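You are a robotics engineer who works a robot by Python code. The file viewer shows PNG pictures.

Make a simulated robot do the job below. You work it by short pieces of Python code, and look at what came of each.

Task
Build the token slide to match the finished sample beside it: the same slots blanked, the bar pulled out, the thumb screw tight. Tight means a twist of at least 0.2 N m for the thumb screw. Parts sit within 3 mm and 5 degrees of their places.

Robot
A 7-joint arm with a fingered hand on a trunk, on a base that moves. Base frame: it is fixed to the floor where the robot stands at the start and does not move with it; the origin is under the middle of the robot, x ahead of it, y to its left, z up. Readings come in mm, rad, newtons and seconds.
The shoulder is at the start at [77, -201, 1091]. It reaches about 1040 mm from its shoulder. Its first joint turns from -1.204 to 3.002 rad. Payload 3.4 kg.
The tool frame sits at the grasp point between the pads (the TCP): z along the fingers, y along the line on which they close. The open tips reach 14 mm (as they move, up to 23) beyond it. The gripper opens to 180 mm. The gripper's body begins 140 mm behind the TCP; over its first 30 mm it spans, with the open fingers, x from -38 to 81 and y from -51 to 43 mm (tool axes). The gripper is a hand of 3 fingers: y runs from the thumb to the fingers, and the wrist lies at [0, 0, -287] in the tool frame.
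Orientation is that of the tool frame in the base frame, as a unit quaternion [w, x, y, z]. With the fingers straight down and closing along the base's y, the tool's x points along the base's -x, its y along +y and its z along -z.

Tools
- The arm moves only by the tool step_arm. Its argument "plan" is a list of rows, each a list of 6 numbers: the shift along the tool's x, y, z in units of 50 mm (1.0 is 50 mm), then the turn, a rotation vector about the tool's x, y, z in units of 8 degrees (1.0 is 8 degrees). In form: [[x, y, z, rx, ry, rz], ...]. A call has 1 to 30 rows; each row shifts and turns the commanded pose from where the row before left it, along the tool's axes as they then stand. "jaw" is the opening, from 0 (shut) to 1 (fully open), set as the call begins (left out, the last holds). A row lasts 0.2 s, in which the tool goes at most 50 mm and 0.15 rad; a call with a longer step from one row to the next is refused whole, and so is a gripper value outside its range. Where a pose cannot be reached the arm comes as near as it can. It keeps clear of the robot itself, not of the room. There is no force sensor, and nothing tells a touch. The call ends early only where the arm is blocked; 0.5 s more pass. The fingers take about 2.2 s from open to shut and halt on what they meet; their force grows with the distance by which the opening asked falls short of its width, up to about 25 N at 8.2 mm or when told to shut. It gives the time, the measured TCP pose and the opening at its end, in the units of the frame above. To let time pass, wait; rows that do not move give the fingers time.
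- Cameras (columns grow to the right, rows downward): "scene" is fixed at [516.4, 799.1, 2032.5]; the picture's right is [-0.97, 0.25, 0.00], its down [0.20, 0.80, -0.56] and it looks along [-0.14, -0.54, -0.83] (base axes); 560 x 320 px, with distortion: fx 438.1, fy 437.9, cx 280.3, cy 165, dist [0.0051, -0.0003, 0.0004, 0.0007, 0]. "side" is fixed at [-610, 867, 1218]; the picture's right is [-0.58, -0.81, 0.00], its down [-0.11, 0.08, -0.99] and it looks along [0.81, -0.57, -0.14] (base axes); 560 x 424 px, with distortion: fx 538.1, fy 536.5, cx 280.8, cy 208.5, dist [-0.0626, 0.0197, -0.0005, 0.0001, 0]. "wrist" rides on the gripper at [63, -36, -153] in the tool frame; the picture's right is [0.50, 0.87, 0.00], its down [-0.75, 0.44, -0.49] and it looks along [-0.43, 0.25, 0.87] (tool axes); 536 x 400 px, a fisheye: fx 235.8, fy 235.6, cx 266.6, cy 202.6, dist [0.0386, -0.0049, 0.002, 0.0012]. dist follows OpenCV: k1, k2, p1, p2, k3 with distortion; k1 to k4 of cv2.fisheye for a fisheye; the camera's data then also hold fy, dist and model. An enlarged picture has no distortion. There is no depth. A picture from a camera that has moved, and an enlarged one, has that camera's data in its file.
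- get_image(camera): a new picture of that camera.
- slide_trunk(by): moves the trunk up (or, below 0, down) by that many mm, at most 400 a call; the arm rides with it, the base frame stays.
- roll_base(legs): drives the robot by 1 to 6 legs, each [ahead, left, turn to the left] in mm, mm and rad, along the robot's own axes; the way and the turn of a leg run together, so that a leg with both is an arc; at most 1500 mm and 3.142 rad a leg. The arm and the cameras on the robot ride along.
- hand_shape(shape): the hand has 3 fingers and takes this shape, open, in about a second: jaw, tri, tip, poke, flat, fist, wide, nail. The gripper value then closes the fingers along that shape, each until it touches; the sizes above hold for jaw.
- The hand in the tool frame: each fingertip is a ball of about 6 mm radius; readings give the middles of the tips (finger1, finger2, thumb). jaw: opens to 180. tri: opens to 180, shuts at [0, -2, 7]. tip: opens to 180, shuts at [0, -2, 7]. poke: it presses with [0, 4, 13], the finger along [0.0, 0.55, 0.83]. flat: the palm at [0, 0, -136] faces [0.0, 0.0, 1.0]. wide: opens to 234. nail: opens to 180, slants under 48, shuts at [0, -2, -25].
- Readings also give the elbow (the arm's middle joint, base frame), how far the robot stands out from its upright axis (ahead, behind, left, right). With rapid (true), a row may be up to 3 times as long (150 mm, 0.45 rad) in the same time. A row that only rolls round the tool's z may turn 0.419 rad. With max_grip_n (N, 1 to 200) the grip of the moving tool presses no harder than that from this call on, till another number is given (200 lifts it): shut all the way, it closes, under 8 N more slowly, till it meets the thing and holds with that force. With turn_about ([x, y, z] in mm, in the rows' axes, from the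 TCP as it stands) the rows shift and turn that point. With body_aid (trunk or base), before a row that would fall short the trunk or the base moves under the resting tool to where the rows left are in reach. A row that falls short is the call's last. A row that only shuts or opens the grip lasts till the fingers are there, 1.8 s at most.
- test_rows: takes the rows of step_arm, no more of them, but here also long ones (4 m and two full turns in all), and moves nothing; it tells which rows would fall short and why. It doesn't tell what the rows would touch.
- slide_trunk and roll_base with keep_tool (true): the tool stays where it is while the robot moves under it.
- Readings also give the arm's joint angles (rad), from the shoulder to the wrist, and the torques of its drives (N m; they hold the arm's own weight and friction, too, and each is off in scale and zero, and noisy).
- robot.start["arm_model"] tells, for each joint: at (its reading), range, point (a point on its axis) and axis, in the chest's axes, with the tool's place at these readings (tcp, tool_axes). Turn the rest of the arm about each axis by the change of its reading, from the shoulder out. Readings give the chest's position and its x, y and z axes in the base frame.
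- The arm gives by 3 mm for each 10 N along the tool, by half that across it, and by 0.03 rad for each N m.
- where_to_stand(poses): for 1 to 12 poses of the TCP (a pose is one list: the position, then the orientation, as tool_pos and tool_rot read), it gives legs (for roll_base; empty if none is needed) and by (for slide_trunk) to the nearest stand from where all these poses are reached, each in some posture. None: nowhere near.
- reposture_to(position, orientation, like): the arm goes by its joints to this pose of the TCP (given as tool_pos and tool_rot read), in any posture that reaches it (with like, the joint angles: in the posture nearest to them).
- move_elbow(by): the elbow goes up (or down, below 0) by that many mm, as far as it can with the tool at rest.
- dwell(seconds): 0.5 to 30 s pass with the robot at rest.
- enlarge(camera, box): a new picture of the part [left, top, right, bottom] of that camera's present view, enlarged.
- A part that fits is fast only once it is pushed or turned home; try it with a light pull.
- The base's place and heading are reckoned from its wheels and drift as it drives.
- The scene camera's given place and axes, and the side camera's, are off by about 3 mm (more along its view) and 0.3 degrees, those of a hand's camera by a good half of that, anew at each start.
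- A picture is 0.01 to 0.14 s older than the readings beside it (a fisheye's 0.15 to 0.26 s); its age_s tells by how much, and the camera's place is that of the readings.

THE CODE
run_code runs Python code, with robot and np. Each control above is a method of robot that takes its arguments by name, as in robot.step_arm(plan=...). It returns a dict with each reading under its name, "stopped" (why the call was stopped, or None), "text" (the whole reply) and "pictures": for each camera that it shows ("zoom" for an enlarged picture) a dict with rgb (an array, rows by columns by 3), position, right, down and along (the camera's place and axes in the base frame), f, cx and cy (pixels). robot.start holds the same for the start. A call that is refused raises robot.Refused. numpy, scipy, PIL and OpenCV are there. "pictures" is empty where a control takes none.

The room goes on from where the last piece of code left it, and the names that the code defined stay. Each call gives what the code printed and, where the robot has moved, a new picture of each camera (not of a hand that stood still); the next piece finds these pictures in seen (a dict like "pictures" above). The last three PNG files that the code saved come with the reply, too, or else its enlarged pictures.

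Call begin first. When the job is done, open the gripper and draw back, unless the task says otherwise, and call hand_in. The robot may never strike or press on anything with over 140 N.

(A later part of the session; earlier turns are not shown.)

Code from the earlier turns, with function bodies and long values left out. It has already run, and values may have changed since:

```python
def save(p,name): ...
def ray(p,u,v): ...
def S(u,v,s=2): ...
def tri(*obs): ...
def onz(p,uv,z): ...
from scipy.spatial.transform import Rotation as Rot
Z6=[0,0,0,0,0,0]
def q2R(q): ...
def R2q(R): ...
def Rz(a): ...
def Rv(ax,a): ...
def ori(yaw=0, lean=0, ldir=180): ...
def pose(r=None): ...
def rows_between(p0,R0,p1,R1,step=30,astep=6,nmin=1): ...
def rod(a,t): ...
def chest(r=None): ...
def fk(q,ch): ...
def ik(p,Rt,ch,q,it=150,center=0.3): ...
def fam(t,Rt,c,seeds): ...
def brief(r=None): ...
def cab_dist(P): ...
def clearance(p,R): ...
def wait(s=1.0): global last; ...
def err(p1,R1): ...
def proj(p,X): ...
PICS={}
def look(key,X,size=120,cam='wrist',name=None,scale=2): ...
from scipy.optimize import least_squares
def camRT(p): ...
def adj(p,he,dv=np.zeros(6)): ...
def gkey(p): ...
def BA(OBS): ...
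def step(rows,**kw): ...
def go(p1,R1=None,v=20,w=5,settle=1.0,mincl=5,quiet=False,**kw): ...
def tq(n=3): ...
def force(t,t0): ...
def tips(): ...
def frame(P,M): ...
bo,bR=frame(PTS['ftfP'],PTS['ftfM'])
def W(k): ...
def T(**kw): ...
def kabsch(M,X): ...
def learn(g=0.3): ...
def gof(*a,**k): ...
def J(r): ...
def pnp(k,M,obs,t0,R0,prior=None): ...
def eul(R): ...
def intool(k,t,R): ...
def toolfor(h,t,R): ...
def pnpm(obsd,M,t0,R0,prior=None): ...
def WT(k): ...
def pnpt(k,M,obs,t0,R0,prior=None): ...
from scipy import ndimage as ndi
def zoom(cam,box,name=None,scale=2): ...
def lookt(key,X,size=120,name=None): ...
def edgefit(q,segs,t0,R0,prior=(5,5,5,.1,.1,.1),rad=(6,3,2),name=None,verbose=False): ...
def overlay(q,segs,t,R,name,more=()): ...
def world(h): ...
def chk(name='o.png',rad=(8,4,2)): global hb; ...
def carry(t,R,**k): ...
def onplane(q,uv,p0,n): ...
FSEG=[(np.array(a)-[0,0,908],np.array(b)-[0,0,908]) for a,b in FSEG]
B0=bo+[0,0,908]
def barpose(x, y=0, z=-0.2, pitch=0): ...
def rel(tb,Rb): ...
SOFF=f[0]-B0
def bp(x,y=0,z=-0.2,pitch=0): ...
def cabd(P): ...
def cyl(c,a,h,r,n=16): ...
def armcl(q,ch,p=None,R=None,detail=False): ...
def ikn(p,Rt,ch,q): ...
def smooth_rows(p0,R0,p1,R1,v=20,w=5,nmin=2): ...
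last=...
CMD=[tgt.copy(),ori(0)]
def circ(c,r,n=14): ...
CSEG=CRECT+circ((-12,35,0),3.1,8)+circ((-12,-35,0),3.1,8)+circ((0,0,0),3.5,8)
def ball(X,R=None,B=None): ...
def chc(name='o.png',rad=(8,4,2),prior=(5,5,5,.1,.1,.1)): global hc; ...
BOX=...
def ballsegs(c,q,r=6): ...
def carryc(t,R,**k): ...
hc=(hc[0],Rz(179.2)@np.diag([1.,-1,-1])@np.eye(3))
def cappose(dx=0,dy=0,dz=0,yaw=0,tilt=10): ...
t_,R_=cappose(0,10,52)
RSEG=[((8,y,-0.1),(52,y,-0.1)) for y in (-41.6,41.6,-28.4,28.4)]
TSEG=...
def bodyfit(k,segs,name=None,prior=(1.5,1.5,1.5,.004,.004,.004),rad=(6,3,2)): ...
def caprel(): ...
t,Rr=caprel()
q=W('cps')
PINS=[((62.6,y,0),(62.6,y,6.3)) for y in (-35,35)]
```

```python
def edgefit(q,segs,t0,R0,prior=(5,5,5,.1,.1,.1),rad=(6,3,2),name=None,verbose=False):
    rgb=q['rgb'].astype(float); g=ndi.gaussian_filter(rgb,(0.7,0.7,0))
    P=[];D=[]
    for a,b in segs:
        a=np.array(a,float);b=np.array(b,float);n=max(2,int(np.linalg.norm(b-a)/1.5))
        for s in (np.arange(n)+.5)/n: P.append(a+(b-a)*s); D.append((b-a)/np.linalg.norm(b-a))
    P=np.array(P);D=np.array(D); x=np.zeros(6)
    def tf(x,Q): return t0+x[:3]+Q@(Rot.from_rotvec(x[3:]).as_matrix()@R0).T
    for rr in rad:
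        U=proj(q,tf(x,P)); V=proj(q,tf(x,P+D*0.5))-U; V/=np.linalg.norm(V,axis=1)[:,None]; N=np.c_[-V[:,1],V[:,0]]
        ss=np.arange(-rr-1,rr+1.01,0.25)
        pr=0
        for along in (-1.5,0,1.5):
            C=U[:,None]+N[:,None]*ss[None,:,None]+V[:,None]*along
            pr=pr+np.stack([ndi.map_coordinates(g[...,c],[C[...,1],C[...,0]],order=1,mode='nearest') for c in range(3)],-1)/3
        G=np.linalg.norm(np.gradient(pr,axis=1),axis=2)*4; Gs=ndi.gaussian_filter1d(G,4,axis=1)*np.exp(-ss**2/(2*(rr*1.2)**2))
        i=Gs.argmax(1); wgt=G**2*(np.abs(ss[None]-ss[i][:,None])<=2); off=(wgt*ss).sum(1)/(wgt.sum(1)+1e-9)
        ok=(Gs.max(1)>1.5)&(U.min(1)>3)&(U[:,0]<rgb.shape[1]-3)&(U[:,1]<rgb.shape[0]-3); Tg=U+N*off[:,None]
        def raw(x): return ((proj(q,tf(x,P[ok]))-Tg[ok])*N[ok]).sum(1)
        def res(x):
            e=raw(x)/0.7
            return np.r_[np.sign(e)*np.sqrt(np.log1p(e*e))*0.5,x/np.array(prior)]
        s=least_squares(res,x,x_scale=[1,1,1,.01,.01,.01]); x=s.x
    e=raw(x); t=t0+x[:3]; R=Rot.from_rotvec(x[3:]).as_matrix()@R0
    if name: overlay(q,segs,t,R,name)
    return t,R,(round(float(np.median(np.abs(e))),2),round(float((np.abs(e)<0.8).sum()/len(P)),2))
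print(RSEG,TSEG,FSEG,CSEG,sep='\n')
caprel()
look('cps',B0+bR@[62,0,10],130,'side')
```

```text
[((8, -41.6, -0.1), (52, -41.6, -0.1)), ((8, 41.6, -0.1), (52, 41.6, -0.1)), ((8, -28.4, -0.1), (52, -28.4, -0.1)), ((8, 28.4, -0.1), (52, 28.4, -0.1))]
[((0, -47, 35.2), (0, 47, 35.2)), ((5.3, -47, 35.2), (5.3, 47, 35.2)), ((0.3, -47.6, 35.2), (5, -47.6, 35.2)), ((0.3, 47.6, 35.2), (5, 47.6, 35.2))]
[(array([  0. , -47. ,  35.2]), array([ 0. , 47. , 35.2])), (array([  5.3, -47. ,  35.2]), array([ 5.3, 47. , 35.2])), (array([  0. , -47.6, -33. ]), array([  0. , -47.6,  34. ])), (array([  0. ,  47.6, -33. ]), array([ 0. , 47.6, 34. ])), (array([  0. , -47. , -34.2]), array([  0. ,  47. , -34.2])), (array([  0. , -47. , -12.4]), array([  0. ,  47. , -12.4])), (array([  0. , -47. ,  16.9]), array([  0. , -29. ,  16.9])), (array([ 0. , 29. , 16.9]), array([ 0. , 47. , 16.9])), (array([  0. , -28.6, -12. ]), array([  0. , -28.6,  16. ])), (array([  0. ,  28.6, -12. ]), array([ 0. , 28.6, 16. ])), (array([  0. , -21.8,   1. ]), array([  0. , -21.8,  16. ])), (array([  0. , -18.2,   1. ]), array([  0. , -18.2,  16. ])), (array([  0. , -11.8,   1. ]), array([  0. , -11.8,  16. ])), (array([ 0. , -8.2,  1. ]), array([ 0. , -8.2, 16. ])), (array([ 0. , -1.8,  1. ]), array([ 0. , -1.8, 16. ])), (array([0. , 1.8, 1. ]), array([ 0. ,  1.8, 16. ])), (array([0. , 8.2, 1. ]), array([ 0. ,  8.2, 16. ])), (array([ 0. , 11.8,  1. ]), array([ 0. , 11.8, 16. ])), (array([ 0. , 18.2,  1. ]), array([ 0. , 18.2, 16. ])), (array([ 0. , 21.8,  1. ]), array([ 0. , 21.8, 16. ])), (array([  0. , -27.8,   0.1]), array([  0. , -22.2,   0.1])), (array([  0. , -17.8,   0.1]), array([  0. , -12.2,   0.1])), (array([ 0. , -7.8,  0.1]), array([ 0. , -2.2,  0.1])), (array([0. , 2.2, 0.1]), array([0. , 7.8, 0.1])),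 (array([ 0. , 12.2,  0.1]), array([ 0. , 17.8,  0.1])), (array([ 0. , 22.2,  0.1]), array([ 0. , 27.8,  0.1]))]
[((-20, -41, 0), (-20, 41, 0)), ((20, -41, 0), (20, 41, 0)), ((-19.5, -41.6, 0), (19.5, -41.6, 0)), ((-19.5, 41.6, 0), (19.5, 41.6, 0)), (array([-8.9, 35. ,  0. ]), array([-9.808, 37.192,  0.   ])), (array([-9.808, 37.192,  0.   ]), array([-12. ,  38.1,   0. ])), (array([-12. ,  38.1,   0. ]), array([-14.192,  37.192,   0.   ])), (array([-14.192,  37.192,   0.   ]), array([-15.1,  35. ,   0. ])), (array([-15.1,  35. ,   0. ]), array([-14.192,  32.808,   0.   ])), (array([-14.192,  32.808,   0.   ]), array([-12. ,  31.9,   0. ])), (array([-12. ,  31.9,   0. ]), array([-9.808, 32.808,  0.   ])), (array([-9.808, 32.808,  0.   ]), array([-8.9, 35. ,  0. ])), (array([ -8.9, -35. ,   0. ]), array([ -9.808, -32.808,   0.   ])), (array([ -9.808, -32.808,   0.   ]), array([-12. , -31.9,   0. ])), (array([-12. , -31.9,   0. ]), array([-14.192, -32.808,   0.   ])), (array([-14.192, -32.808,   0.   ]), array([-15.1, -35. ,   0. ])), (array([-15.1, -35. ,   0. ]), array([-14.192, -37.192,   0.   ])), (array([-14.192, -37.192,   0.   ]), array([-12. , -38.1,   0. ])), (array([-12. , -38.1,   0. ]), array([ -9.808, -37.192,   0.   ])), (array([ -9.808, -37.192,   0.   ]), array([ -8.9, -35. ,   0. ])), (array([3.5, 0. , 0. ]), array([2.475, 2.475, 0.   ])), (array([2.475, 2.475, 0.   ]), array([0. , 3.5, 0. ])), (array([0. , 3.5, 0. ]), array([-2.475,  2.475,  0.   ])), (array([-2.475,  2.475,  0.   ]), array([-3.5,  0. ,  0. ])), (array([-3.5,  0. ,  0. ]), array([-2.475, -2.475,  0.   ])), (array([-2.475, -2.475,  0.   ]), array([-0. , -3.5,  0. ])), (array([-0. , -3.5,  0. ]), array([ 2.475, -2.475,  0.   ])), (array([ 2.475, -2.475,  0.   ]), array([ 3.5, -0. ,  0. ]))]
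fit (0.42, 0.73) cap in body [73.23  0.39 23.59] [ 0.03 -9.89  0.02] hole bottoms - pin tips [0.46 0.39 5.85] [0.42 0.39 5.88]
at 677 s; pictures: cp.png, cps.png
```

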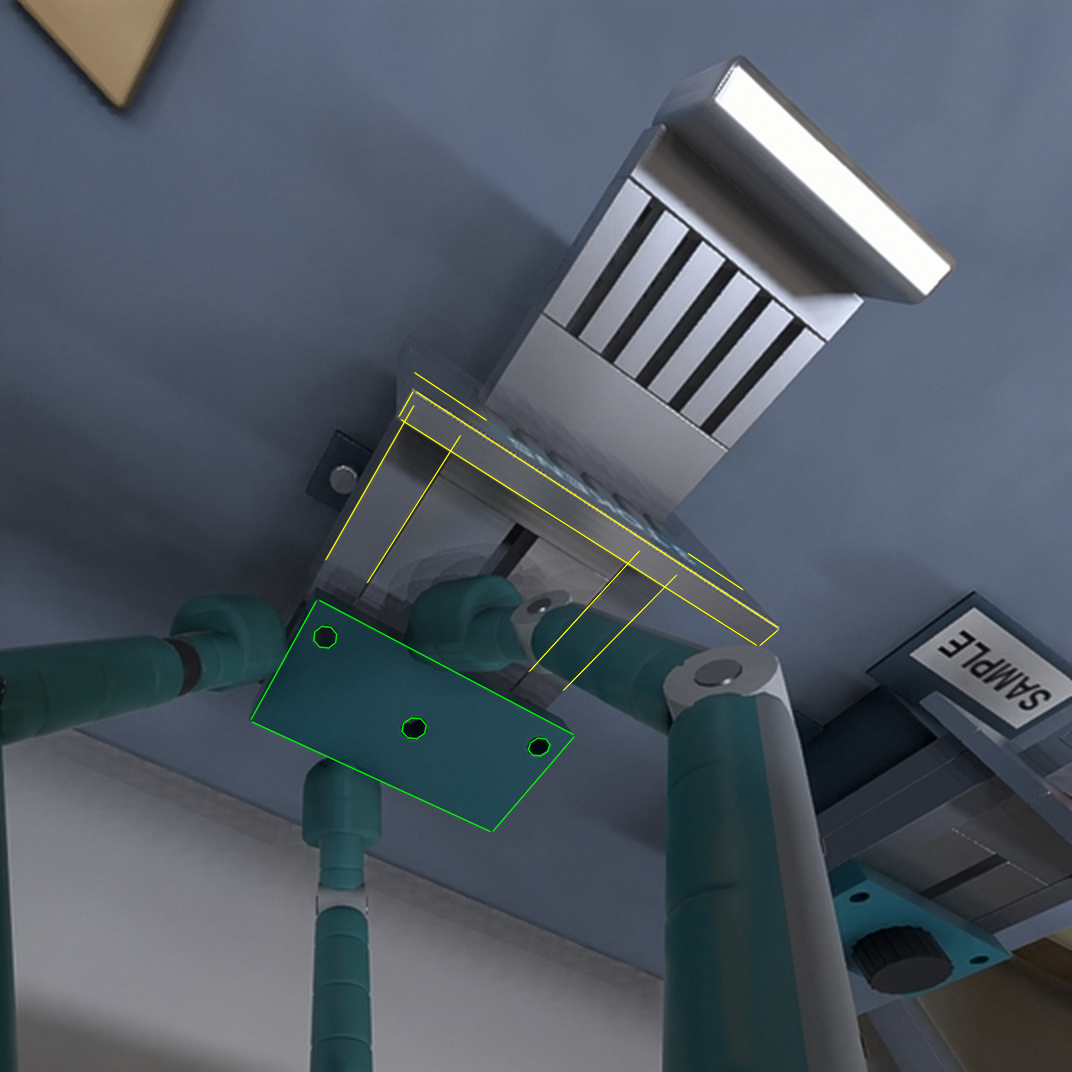

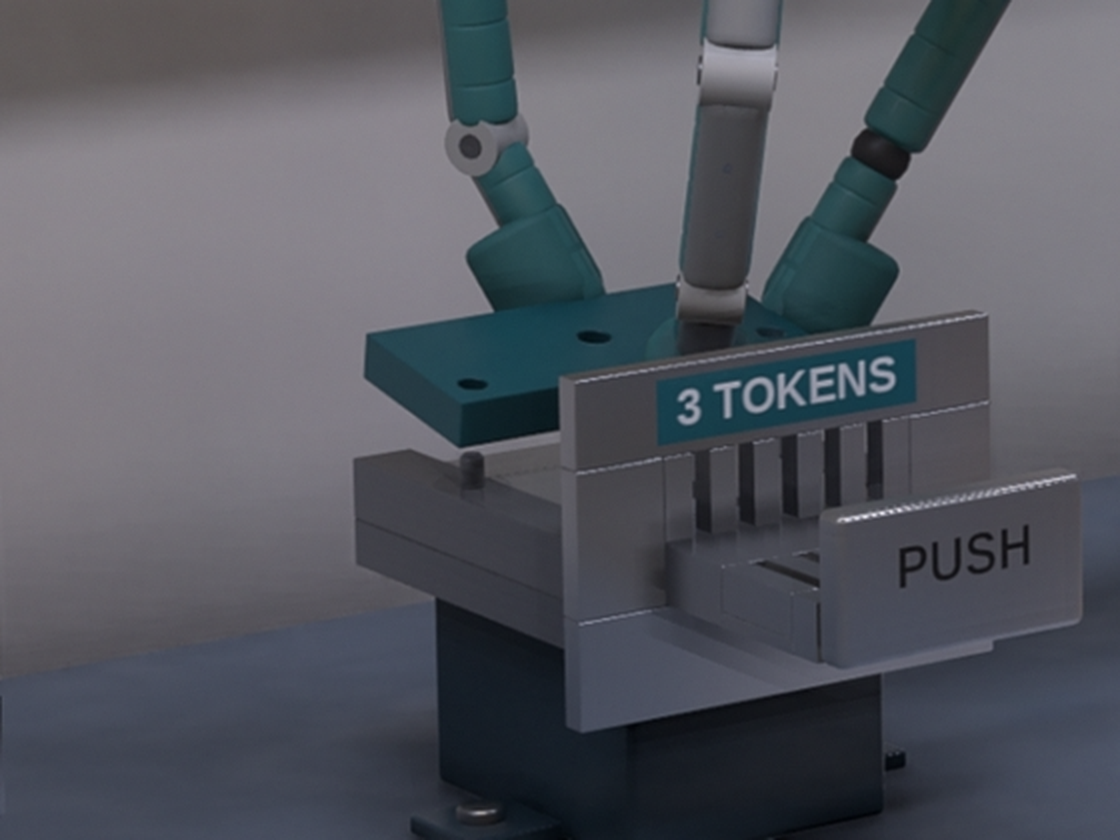

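```python
carryc(*cappose(-0.1,-0.35,8.2),v=4,w=2)
t0=tq(4)
caprel()
look('cps',B0+bR@[62,20,10],80,'side')
print(last['gripper_width'],err(*CMD))
```

```text
fit (0.35, 0.72) cap in body [72.91  0.29 19.54] [-0.04 -9.94 -0.  ] hole bottoms - pin tips [0.1  0.3  1.81] [0.15 0.3  1.8 ]
41.6 (array([ 0.3,  0.4, -0.4]), array([-0.16,  0.23,  0.09]))
at 681 s; pictures: scene, wrist, side, cp.png, cps.png
```

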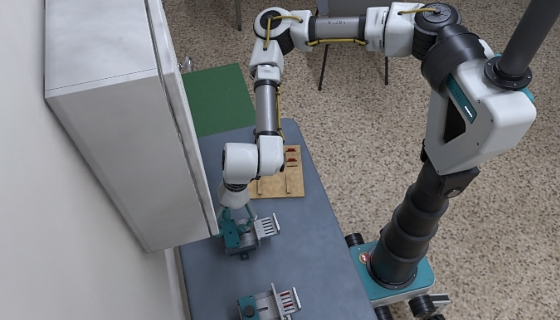

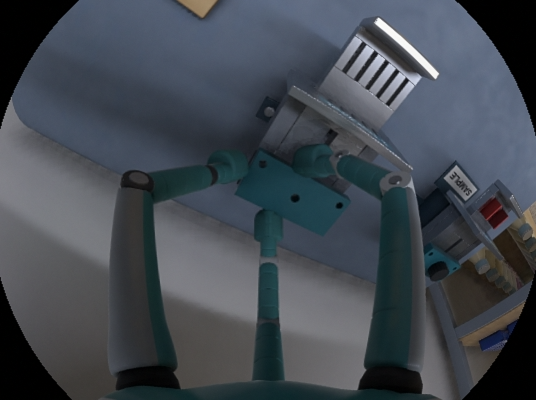

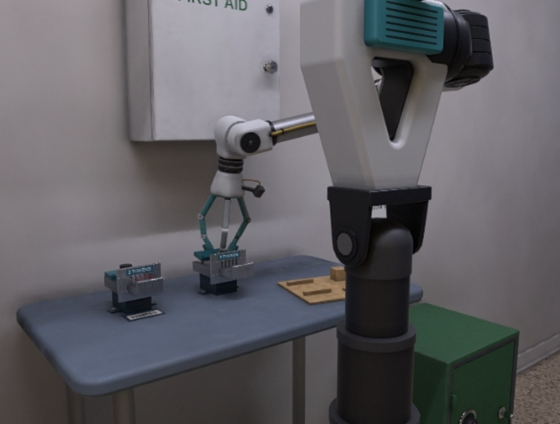

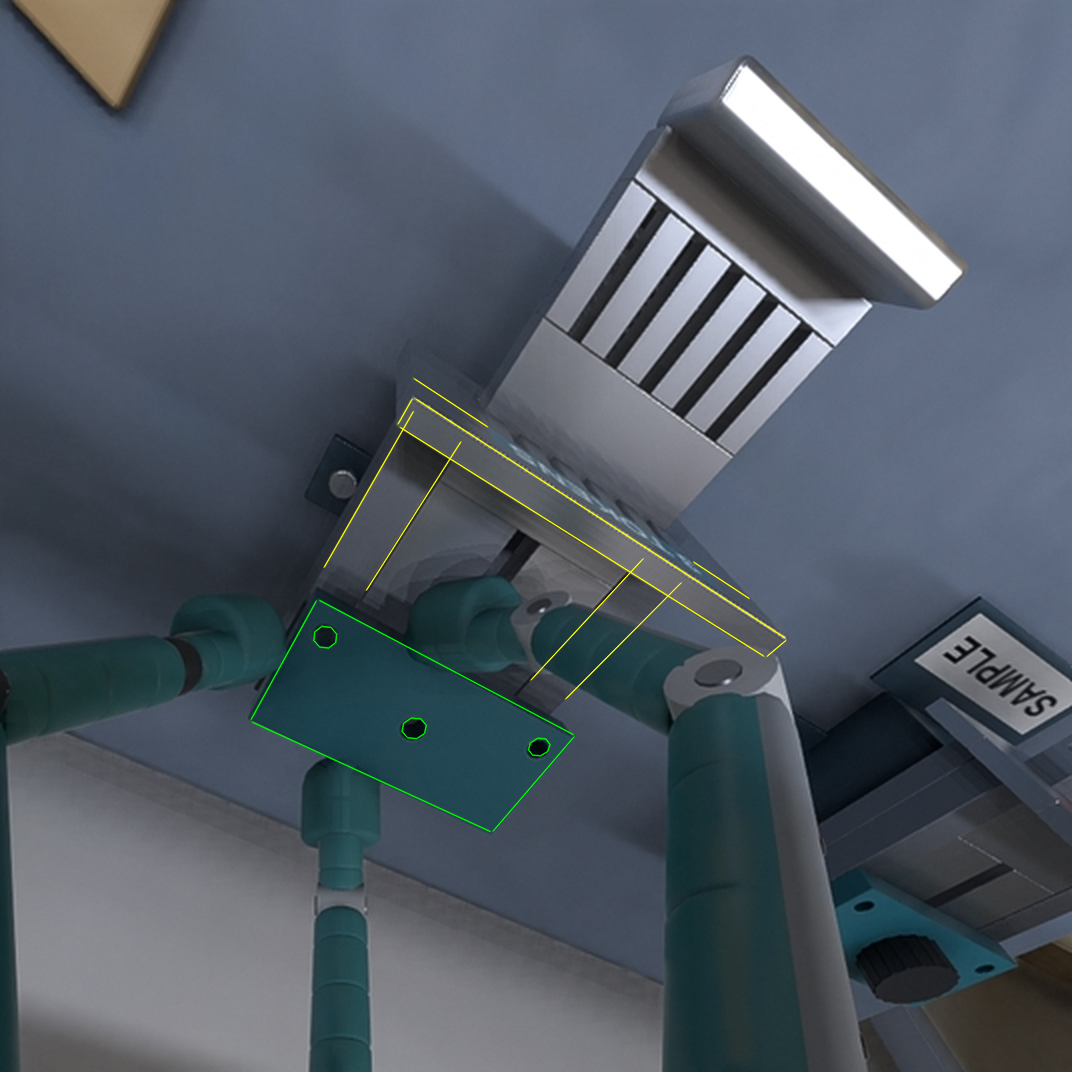

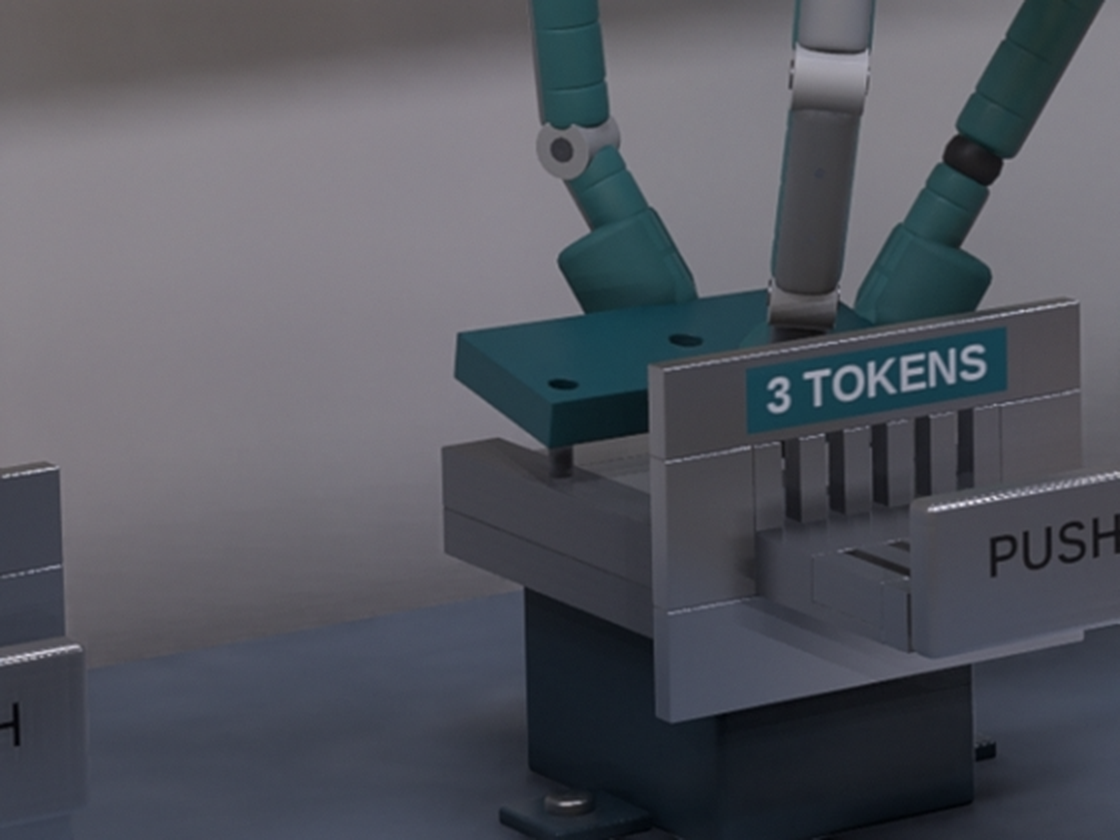

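```python
for dz in (6,4.3,3):
    carryc(*cappose(0.0,-0.7,dz),v=3,w=2)
    t=tq(3); print(dz,force(t,t0).round(1),err(*CMD),last['gripper_width'])
    if force(t,t0)[2]>5: break
chc(prior=(1.5,1.5,1.5,.03,.03,.03),rad=(4,2))
caprel()
look('cps',B0+bR@[62,20,10],80,'side')
```

```text
6 [-0.4 -0.2  0.6] (array([ 0.9, -0.8,  1.6]), array([-0.16,  0.23,  0.09])) 41.2
4.3 [-0.9  2.2 -0.3] (array([ 1.2, -0.6, -0.3]), array([-0.14,  0.12, -0.03])) 41.5
3 [-0.7  2.4  1.1] (array([ 0.,  0., -0.]), array([-0.14,  0.12, -0.03])) 41.5
t 691.0 cap in hand [ 0.2 25.1  4.8] [ 178.83   -1.7  -179.24] (0.24, 0.79) w 41.5 balls z [-2.4, -1.3, -0.9] [[24.1, 14.4, 6.6], [-22.5, 17.2, 6.9], [-0.1, -22.5, 6.3]]
fit (0.36, 0.69) cap in body [73.17 -0.66 15.65] [-0.09 -9.2   1.89] hole bottoms - pin tips [ 0.37 -0.31 -3.09] [ 0.12 -0.35 -0.81]
at 691 s; pictures: scene, wrist, side, o.png, cp.png, cps.png
```

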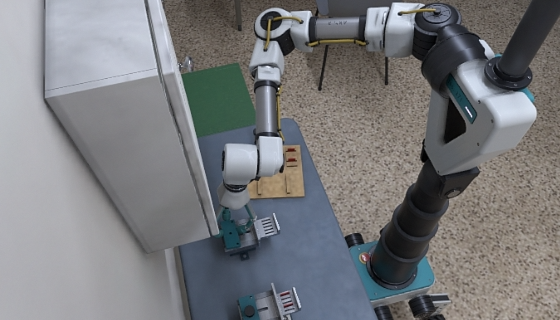

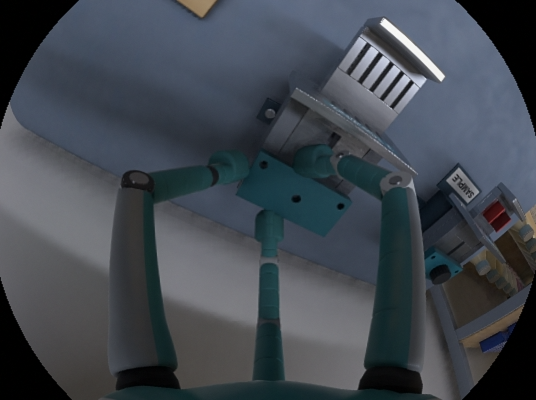

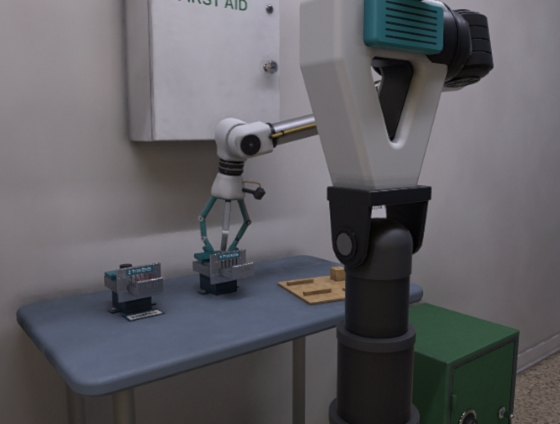

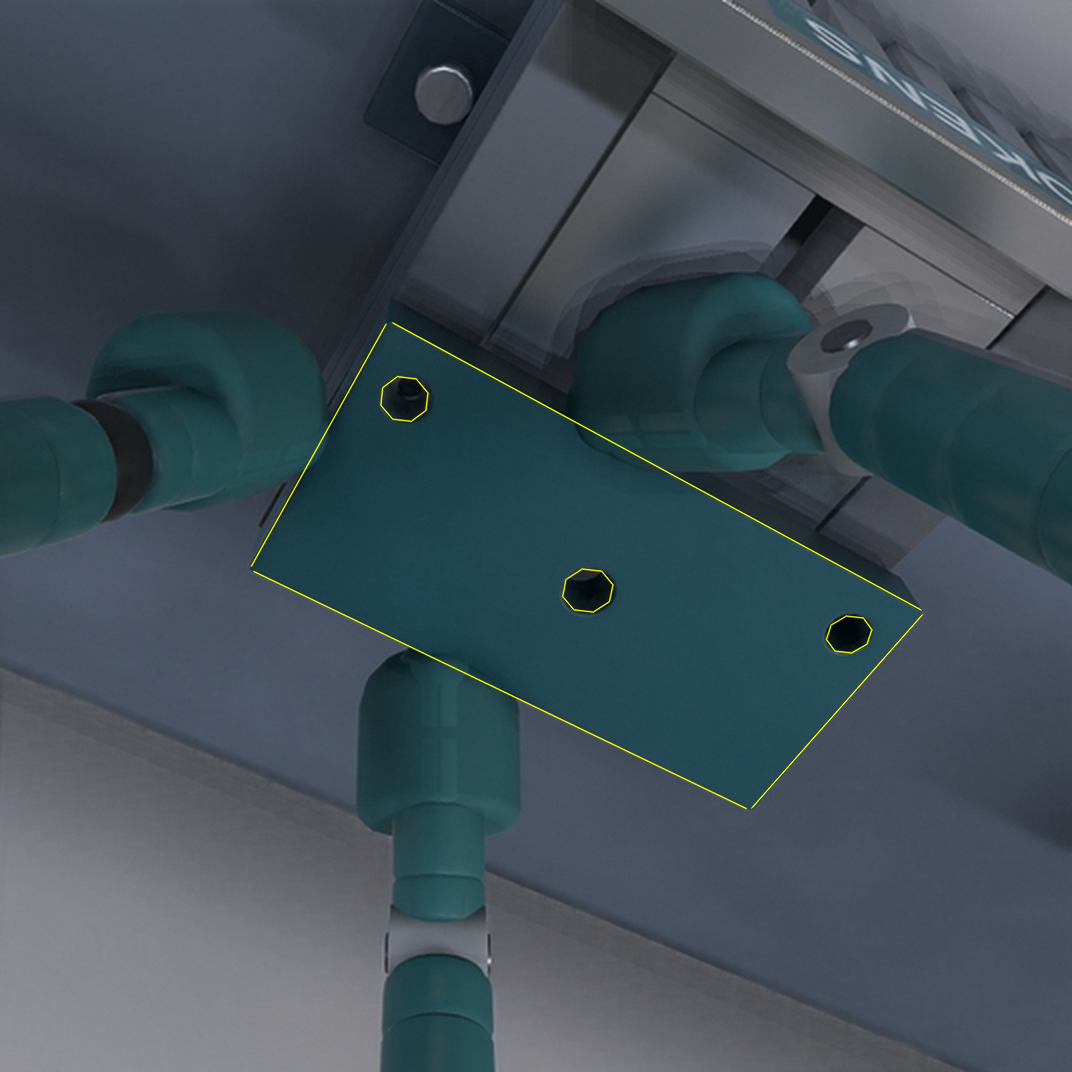

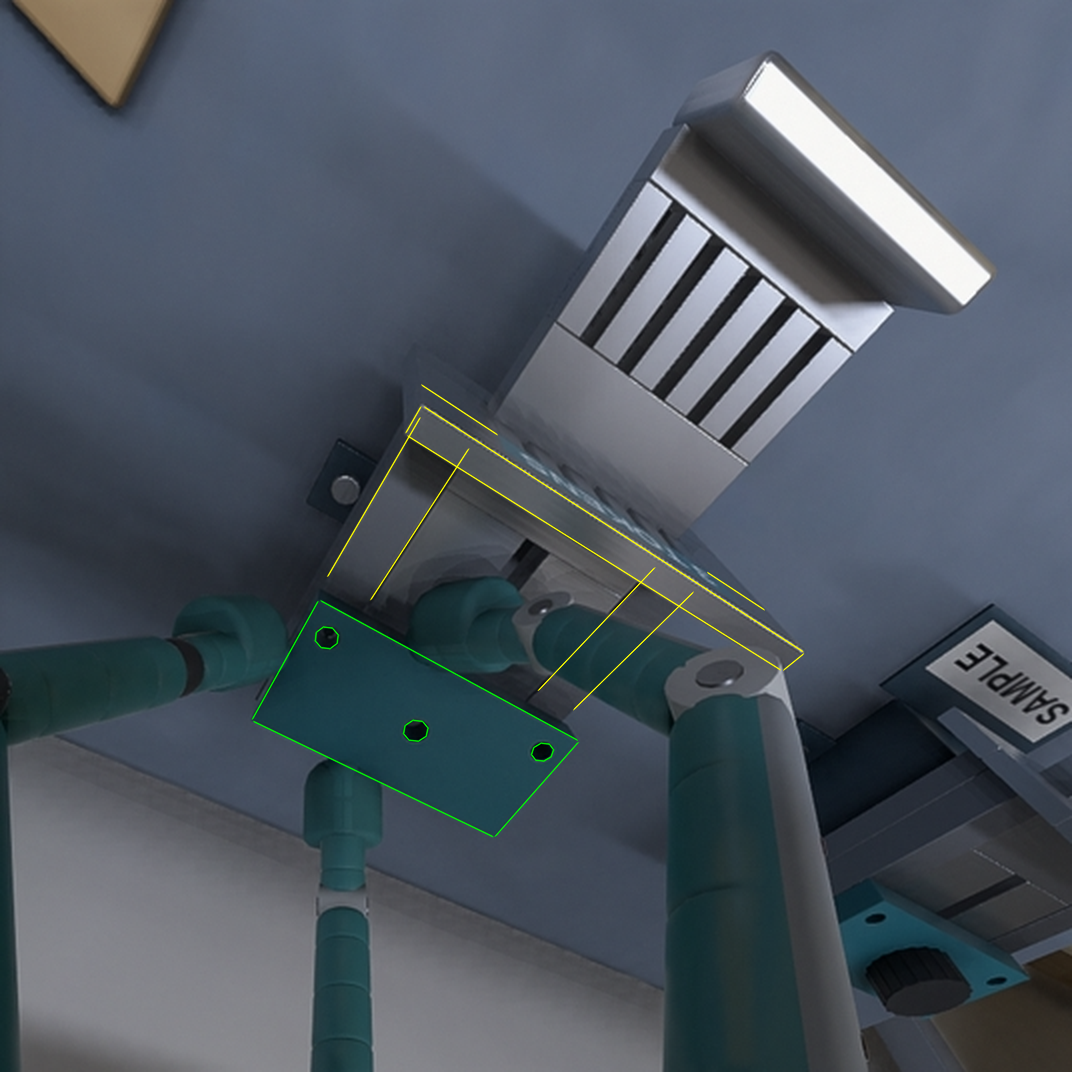

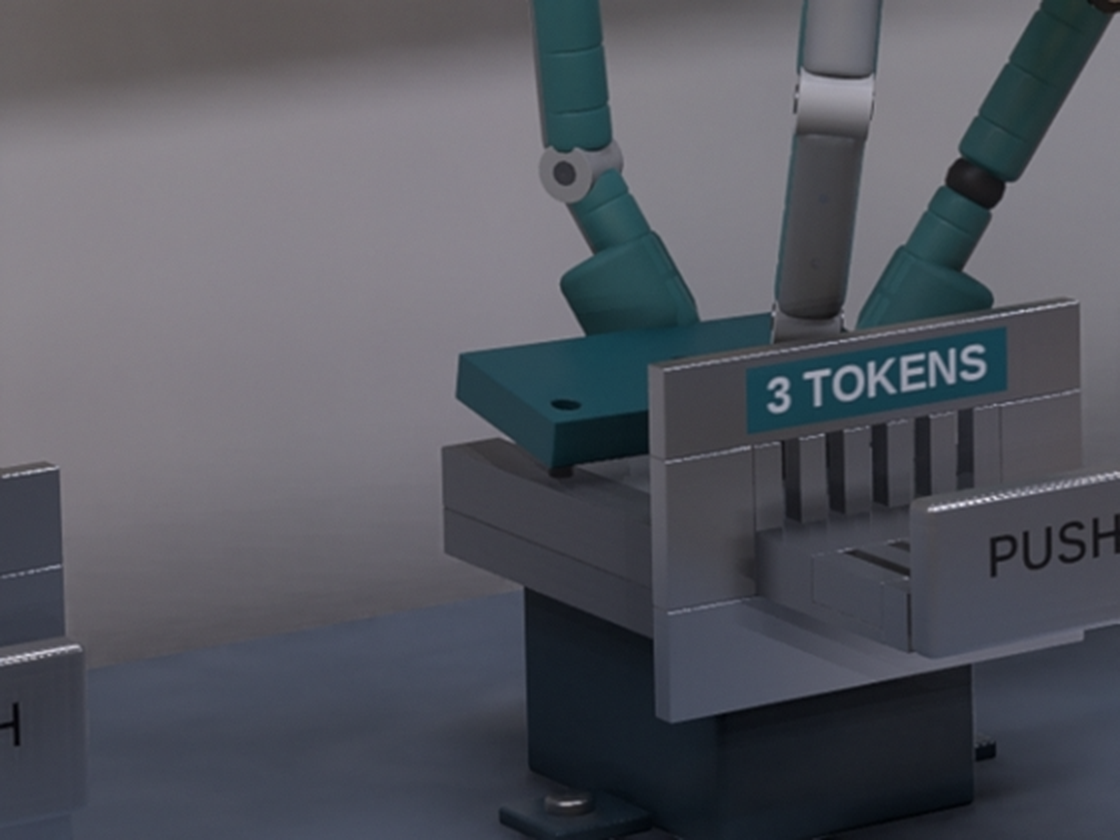

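```python
go(CMD[0]+bR@[0,0.6,0],v=2,quiet=True)
t=tq(3); print(force(t,t0).round(1),err(*CMD),last['gripper_width'])
go(CMD[0]+bR@[0,0,-1.3],v=2,quiet=True)
t=tq(3); print(force(t,t0).round(1),err(*CMD),last['gripper_width'])
chc(prior=(1.5,1.5,1.5,.03,.03,.03),rad=(4,2))
caprel()
look('cps',B0+bR@[62,20,10],80,'side')
```

```text
[0.6 0.4 0.2] (array([-0.4, -0.1, -0.4]), array([-0.15,  0.12,  0.09])) 41.6
[-0.5 -0.4  1.1] (array([0.2, 0.1, 0.8]), array([-0.15,  0.12,  0.09])) 41.6
t 697.6 cap in hand [ 0.2 24.8  5.5] [178.51  -1.35 179.63] (0.21, 0.74) w 41.6 balls z [-1.1, -0.8, -1.2] [[24.2, 14.4, 5.9], [-22.8, 15.6, 6.8], [-0.1, -22.5, 6.3]]
fit (0.39, 0.69) cap in body [73.3   0.05 13.22] [ 0.24 -9.58  0.67] hole bottoms - pin tips [ 0.67  0.12 -4.85] [ 0.23  0.11 -4.05]
at 698 s; pictures: scene, wrist, side, o.png, cp.png, cps.png
```

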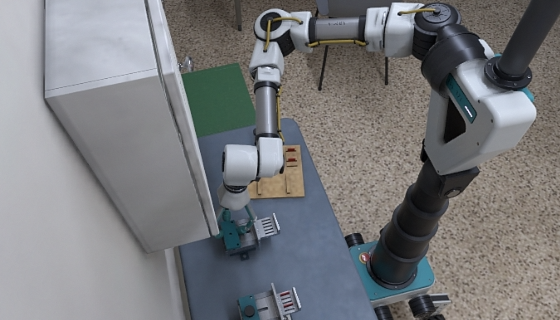

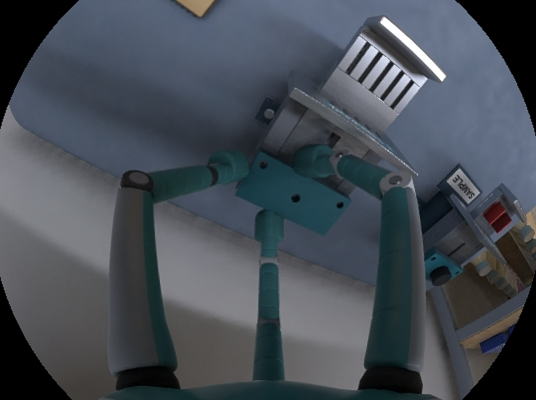

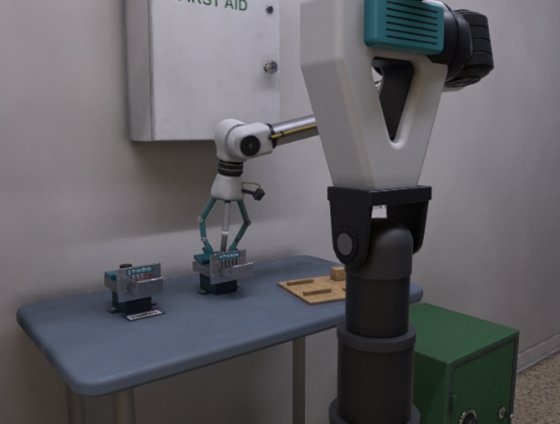

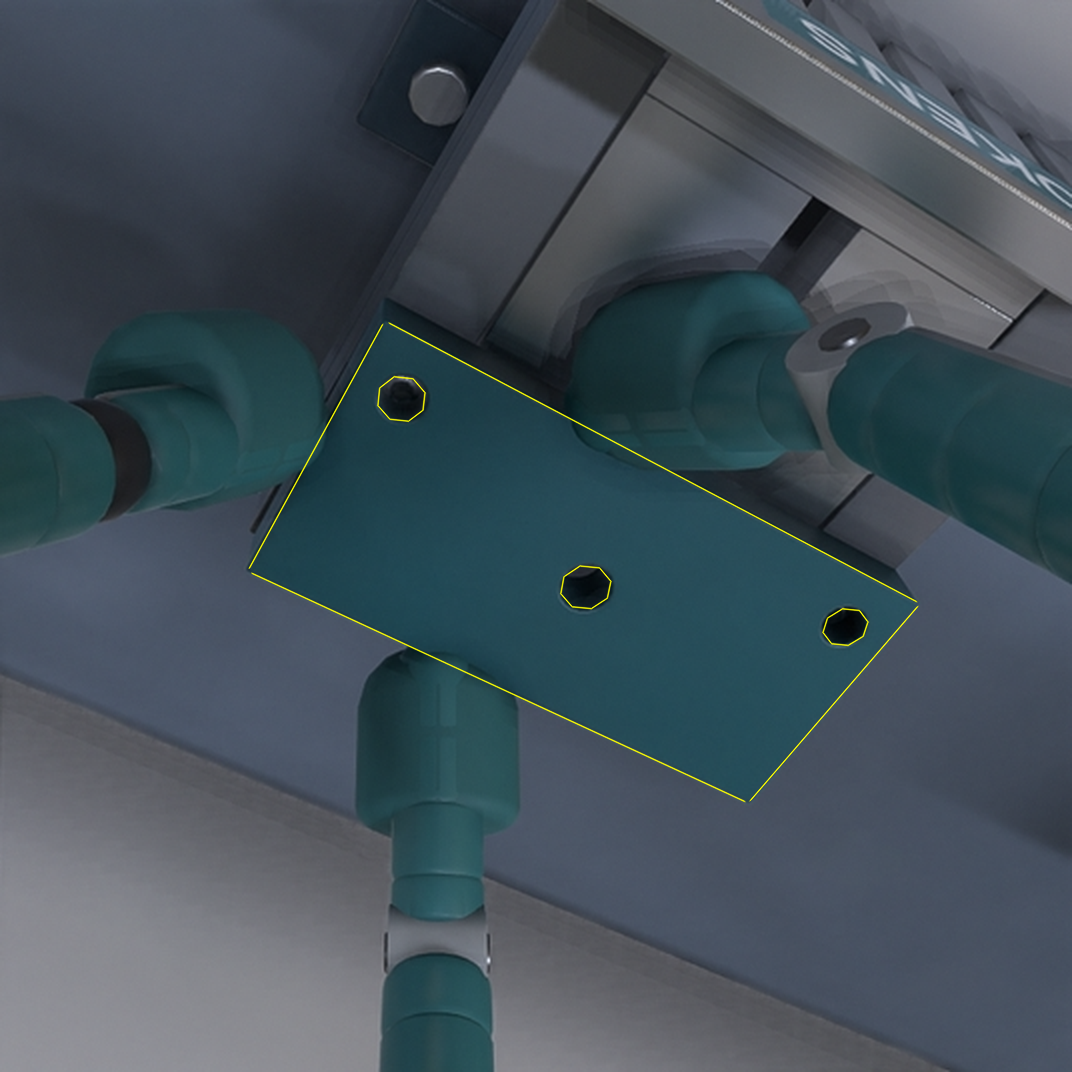

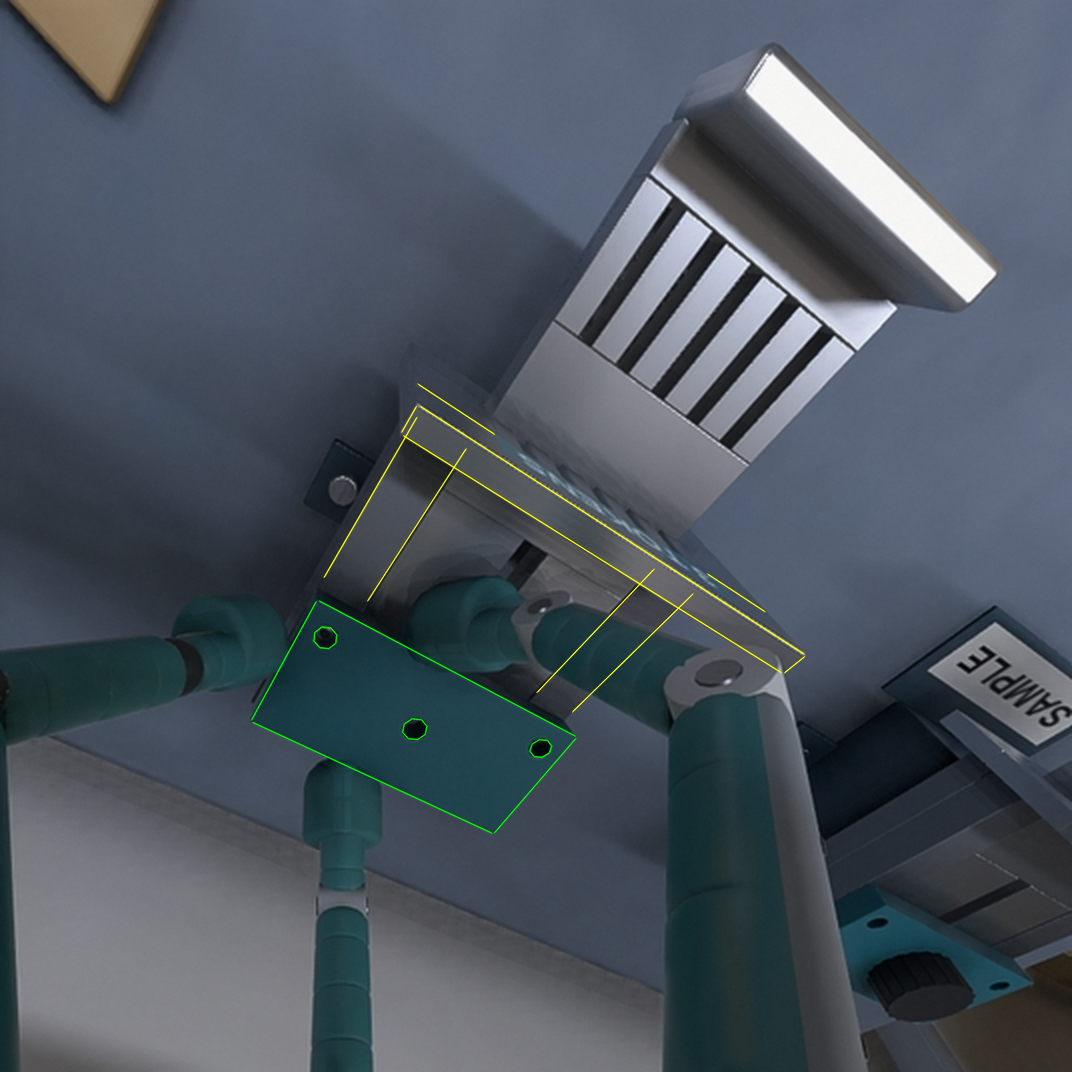

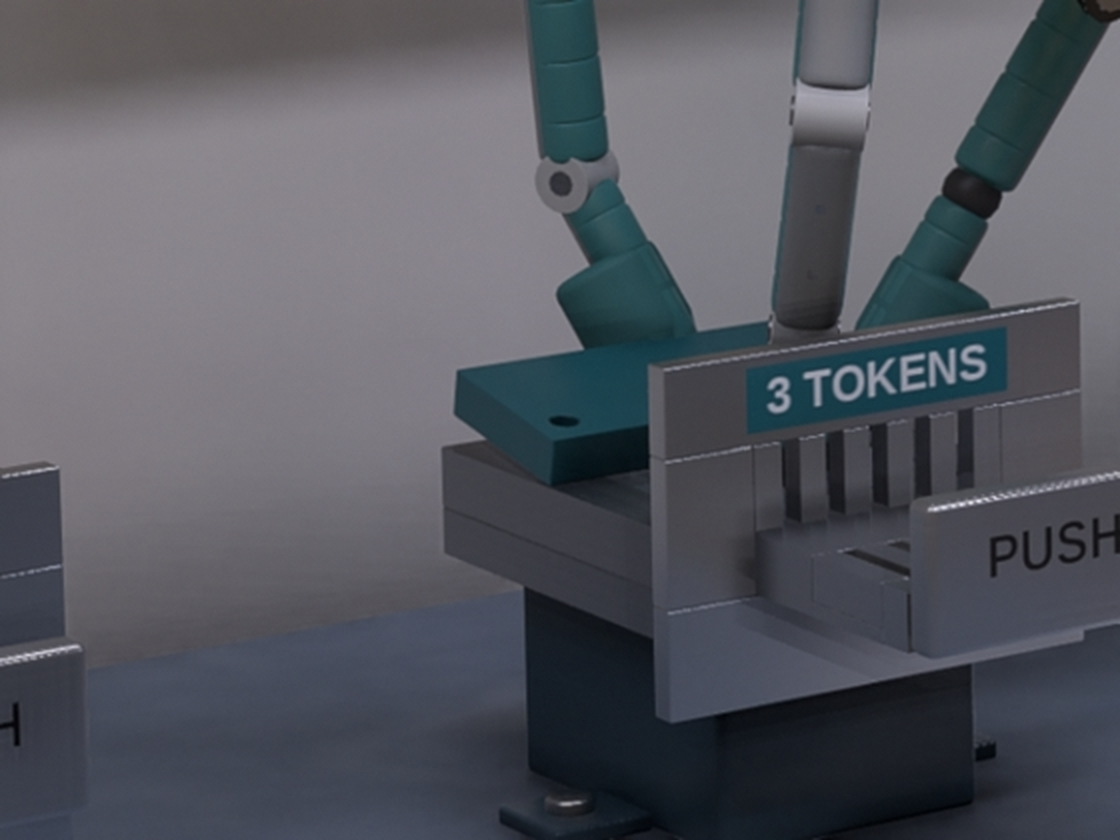

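```python
step([Z6]*4,jaw=J(31)); wait(1.0)
print(last['fingertips'],last['gripper_width'],force(tq(3),t0).round(1))
look('cps',B0+bR@[62,20,10],80,'side'); lookt('cur',[0,15,5],130)
```

```text
[[27.5, 15.7, 7.1], [-25.7, 16.2, 6.7], [0.0, -25.6, 6.1]] 48.4 [ 0.8 -0.2  3.1]
at 702 s; pictures: scene, wrist, side, cps.png, cur.png
```

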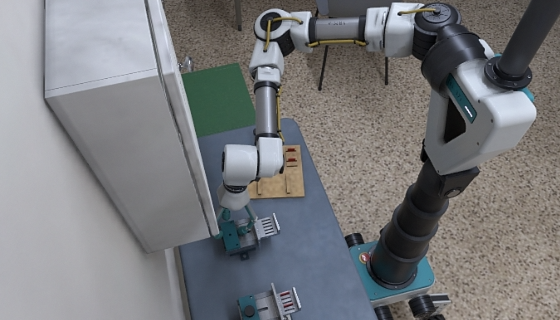

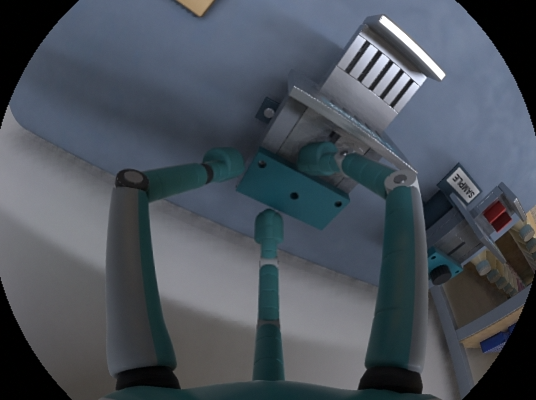

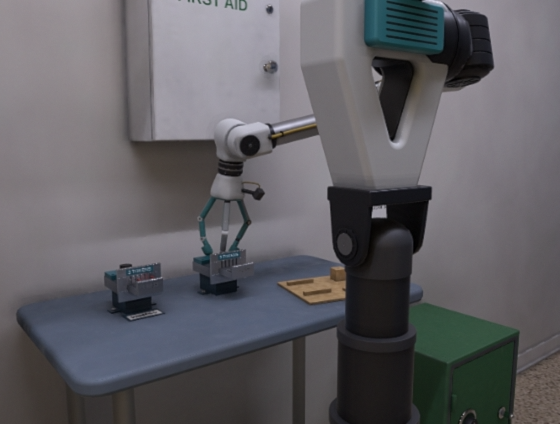

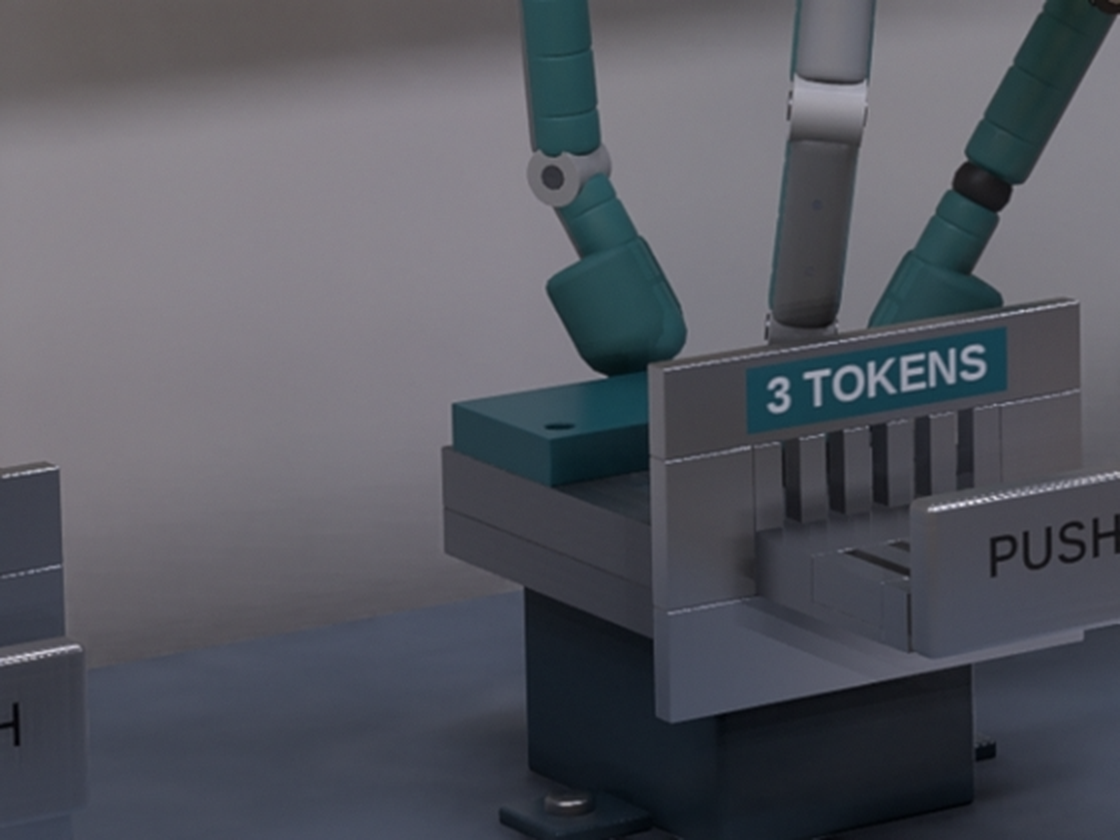

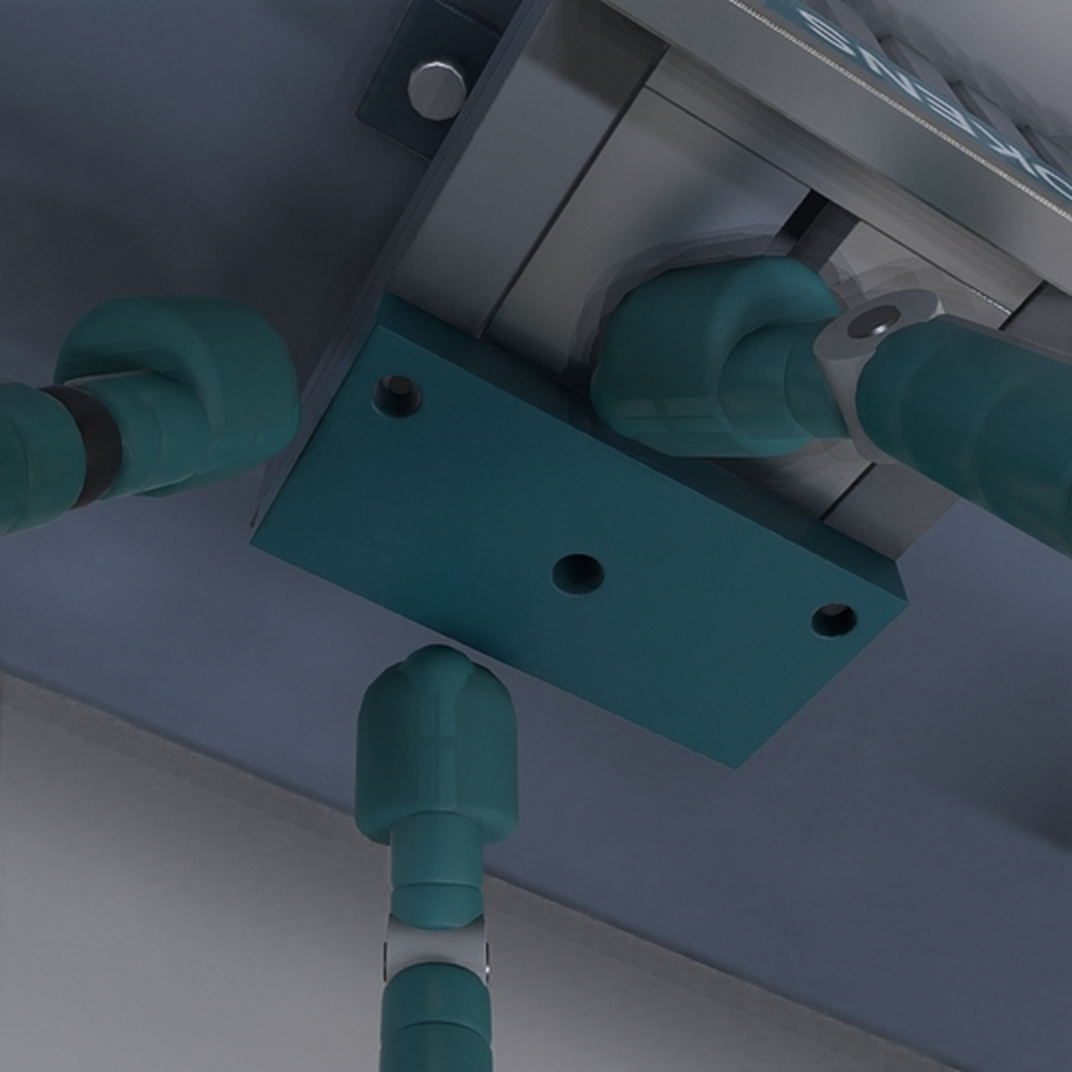

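```python
go(CMD[0]+[0,0,15],v=6,settle=0); go(CMD[0]+[-5,0,40],v=12)
print(chest(), last['fingertips'])
look('sam',[447+20,487,915],170,'side')
look('own',B0+bR@[20,0,7],170,'side')
```

```text
go [531.1 246.9 941.4] err [0.2 0.5 0.2] [-0.15  0.12  0.09] cl 27 q [ 1.4   0.56 -1.75  1.89  1.15 -1.31 -0.18] elb [ 312.  -79. 1293.] w 49.9
go [526.1 246.9 981.4] err [ 0.9 -1.1  0.4] [-0.15  0.12  0.09] cl 26 q [ 1.47  0.58 -1.72  1.95  1.22 -1.35 -0.17] elb [ 313.  -87. 1317.] w 49.9
(array([ -42.3,  292.7, 1354.8]), array([[ 1.   , -0.002,  0.007],
       [ 0.002,  1.   , -0.003],
       [-0.007,  0.003,  1.   ]])) [[27.5, 15.7, 7.1], [-27.4, 15.8, 6.3], [-0.1, -30.5, 8.1]]
at 706 s; pictures: scene, wrist, side, sam.png, own.png
```

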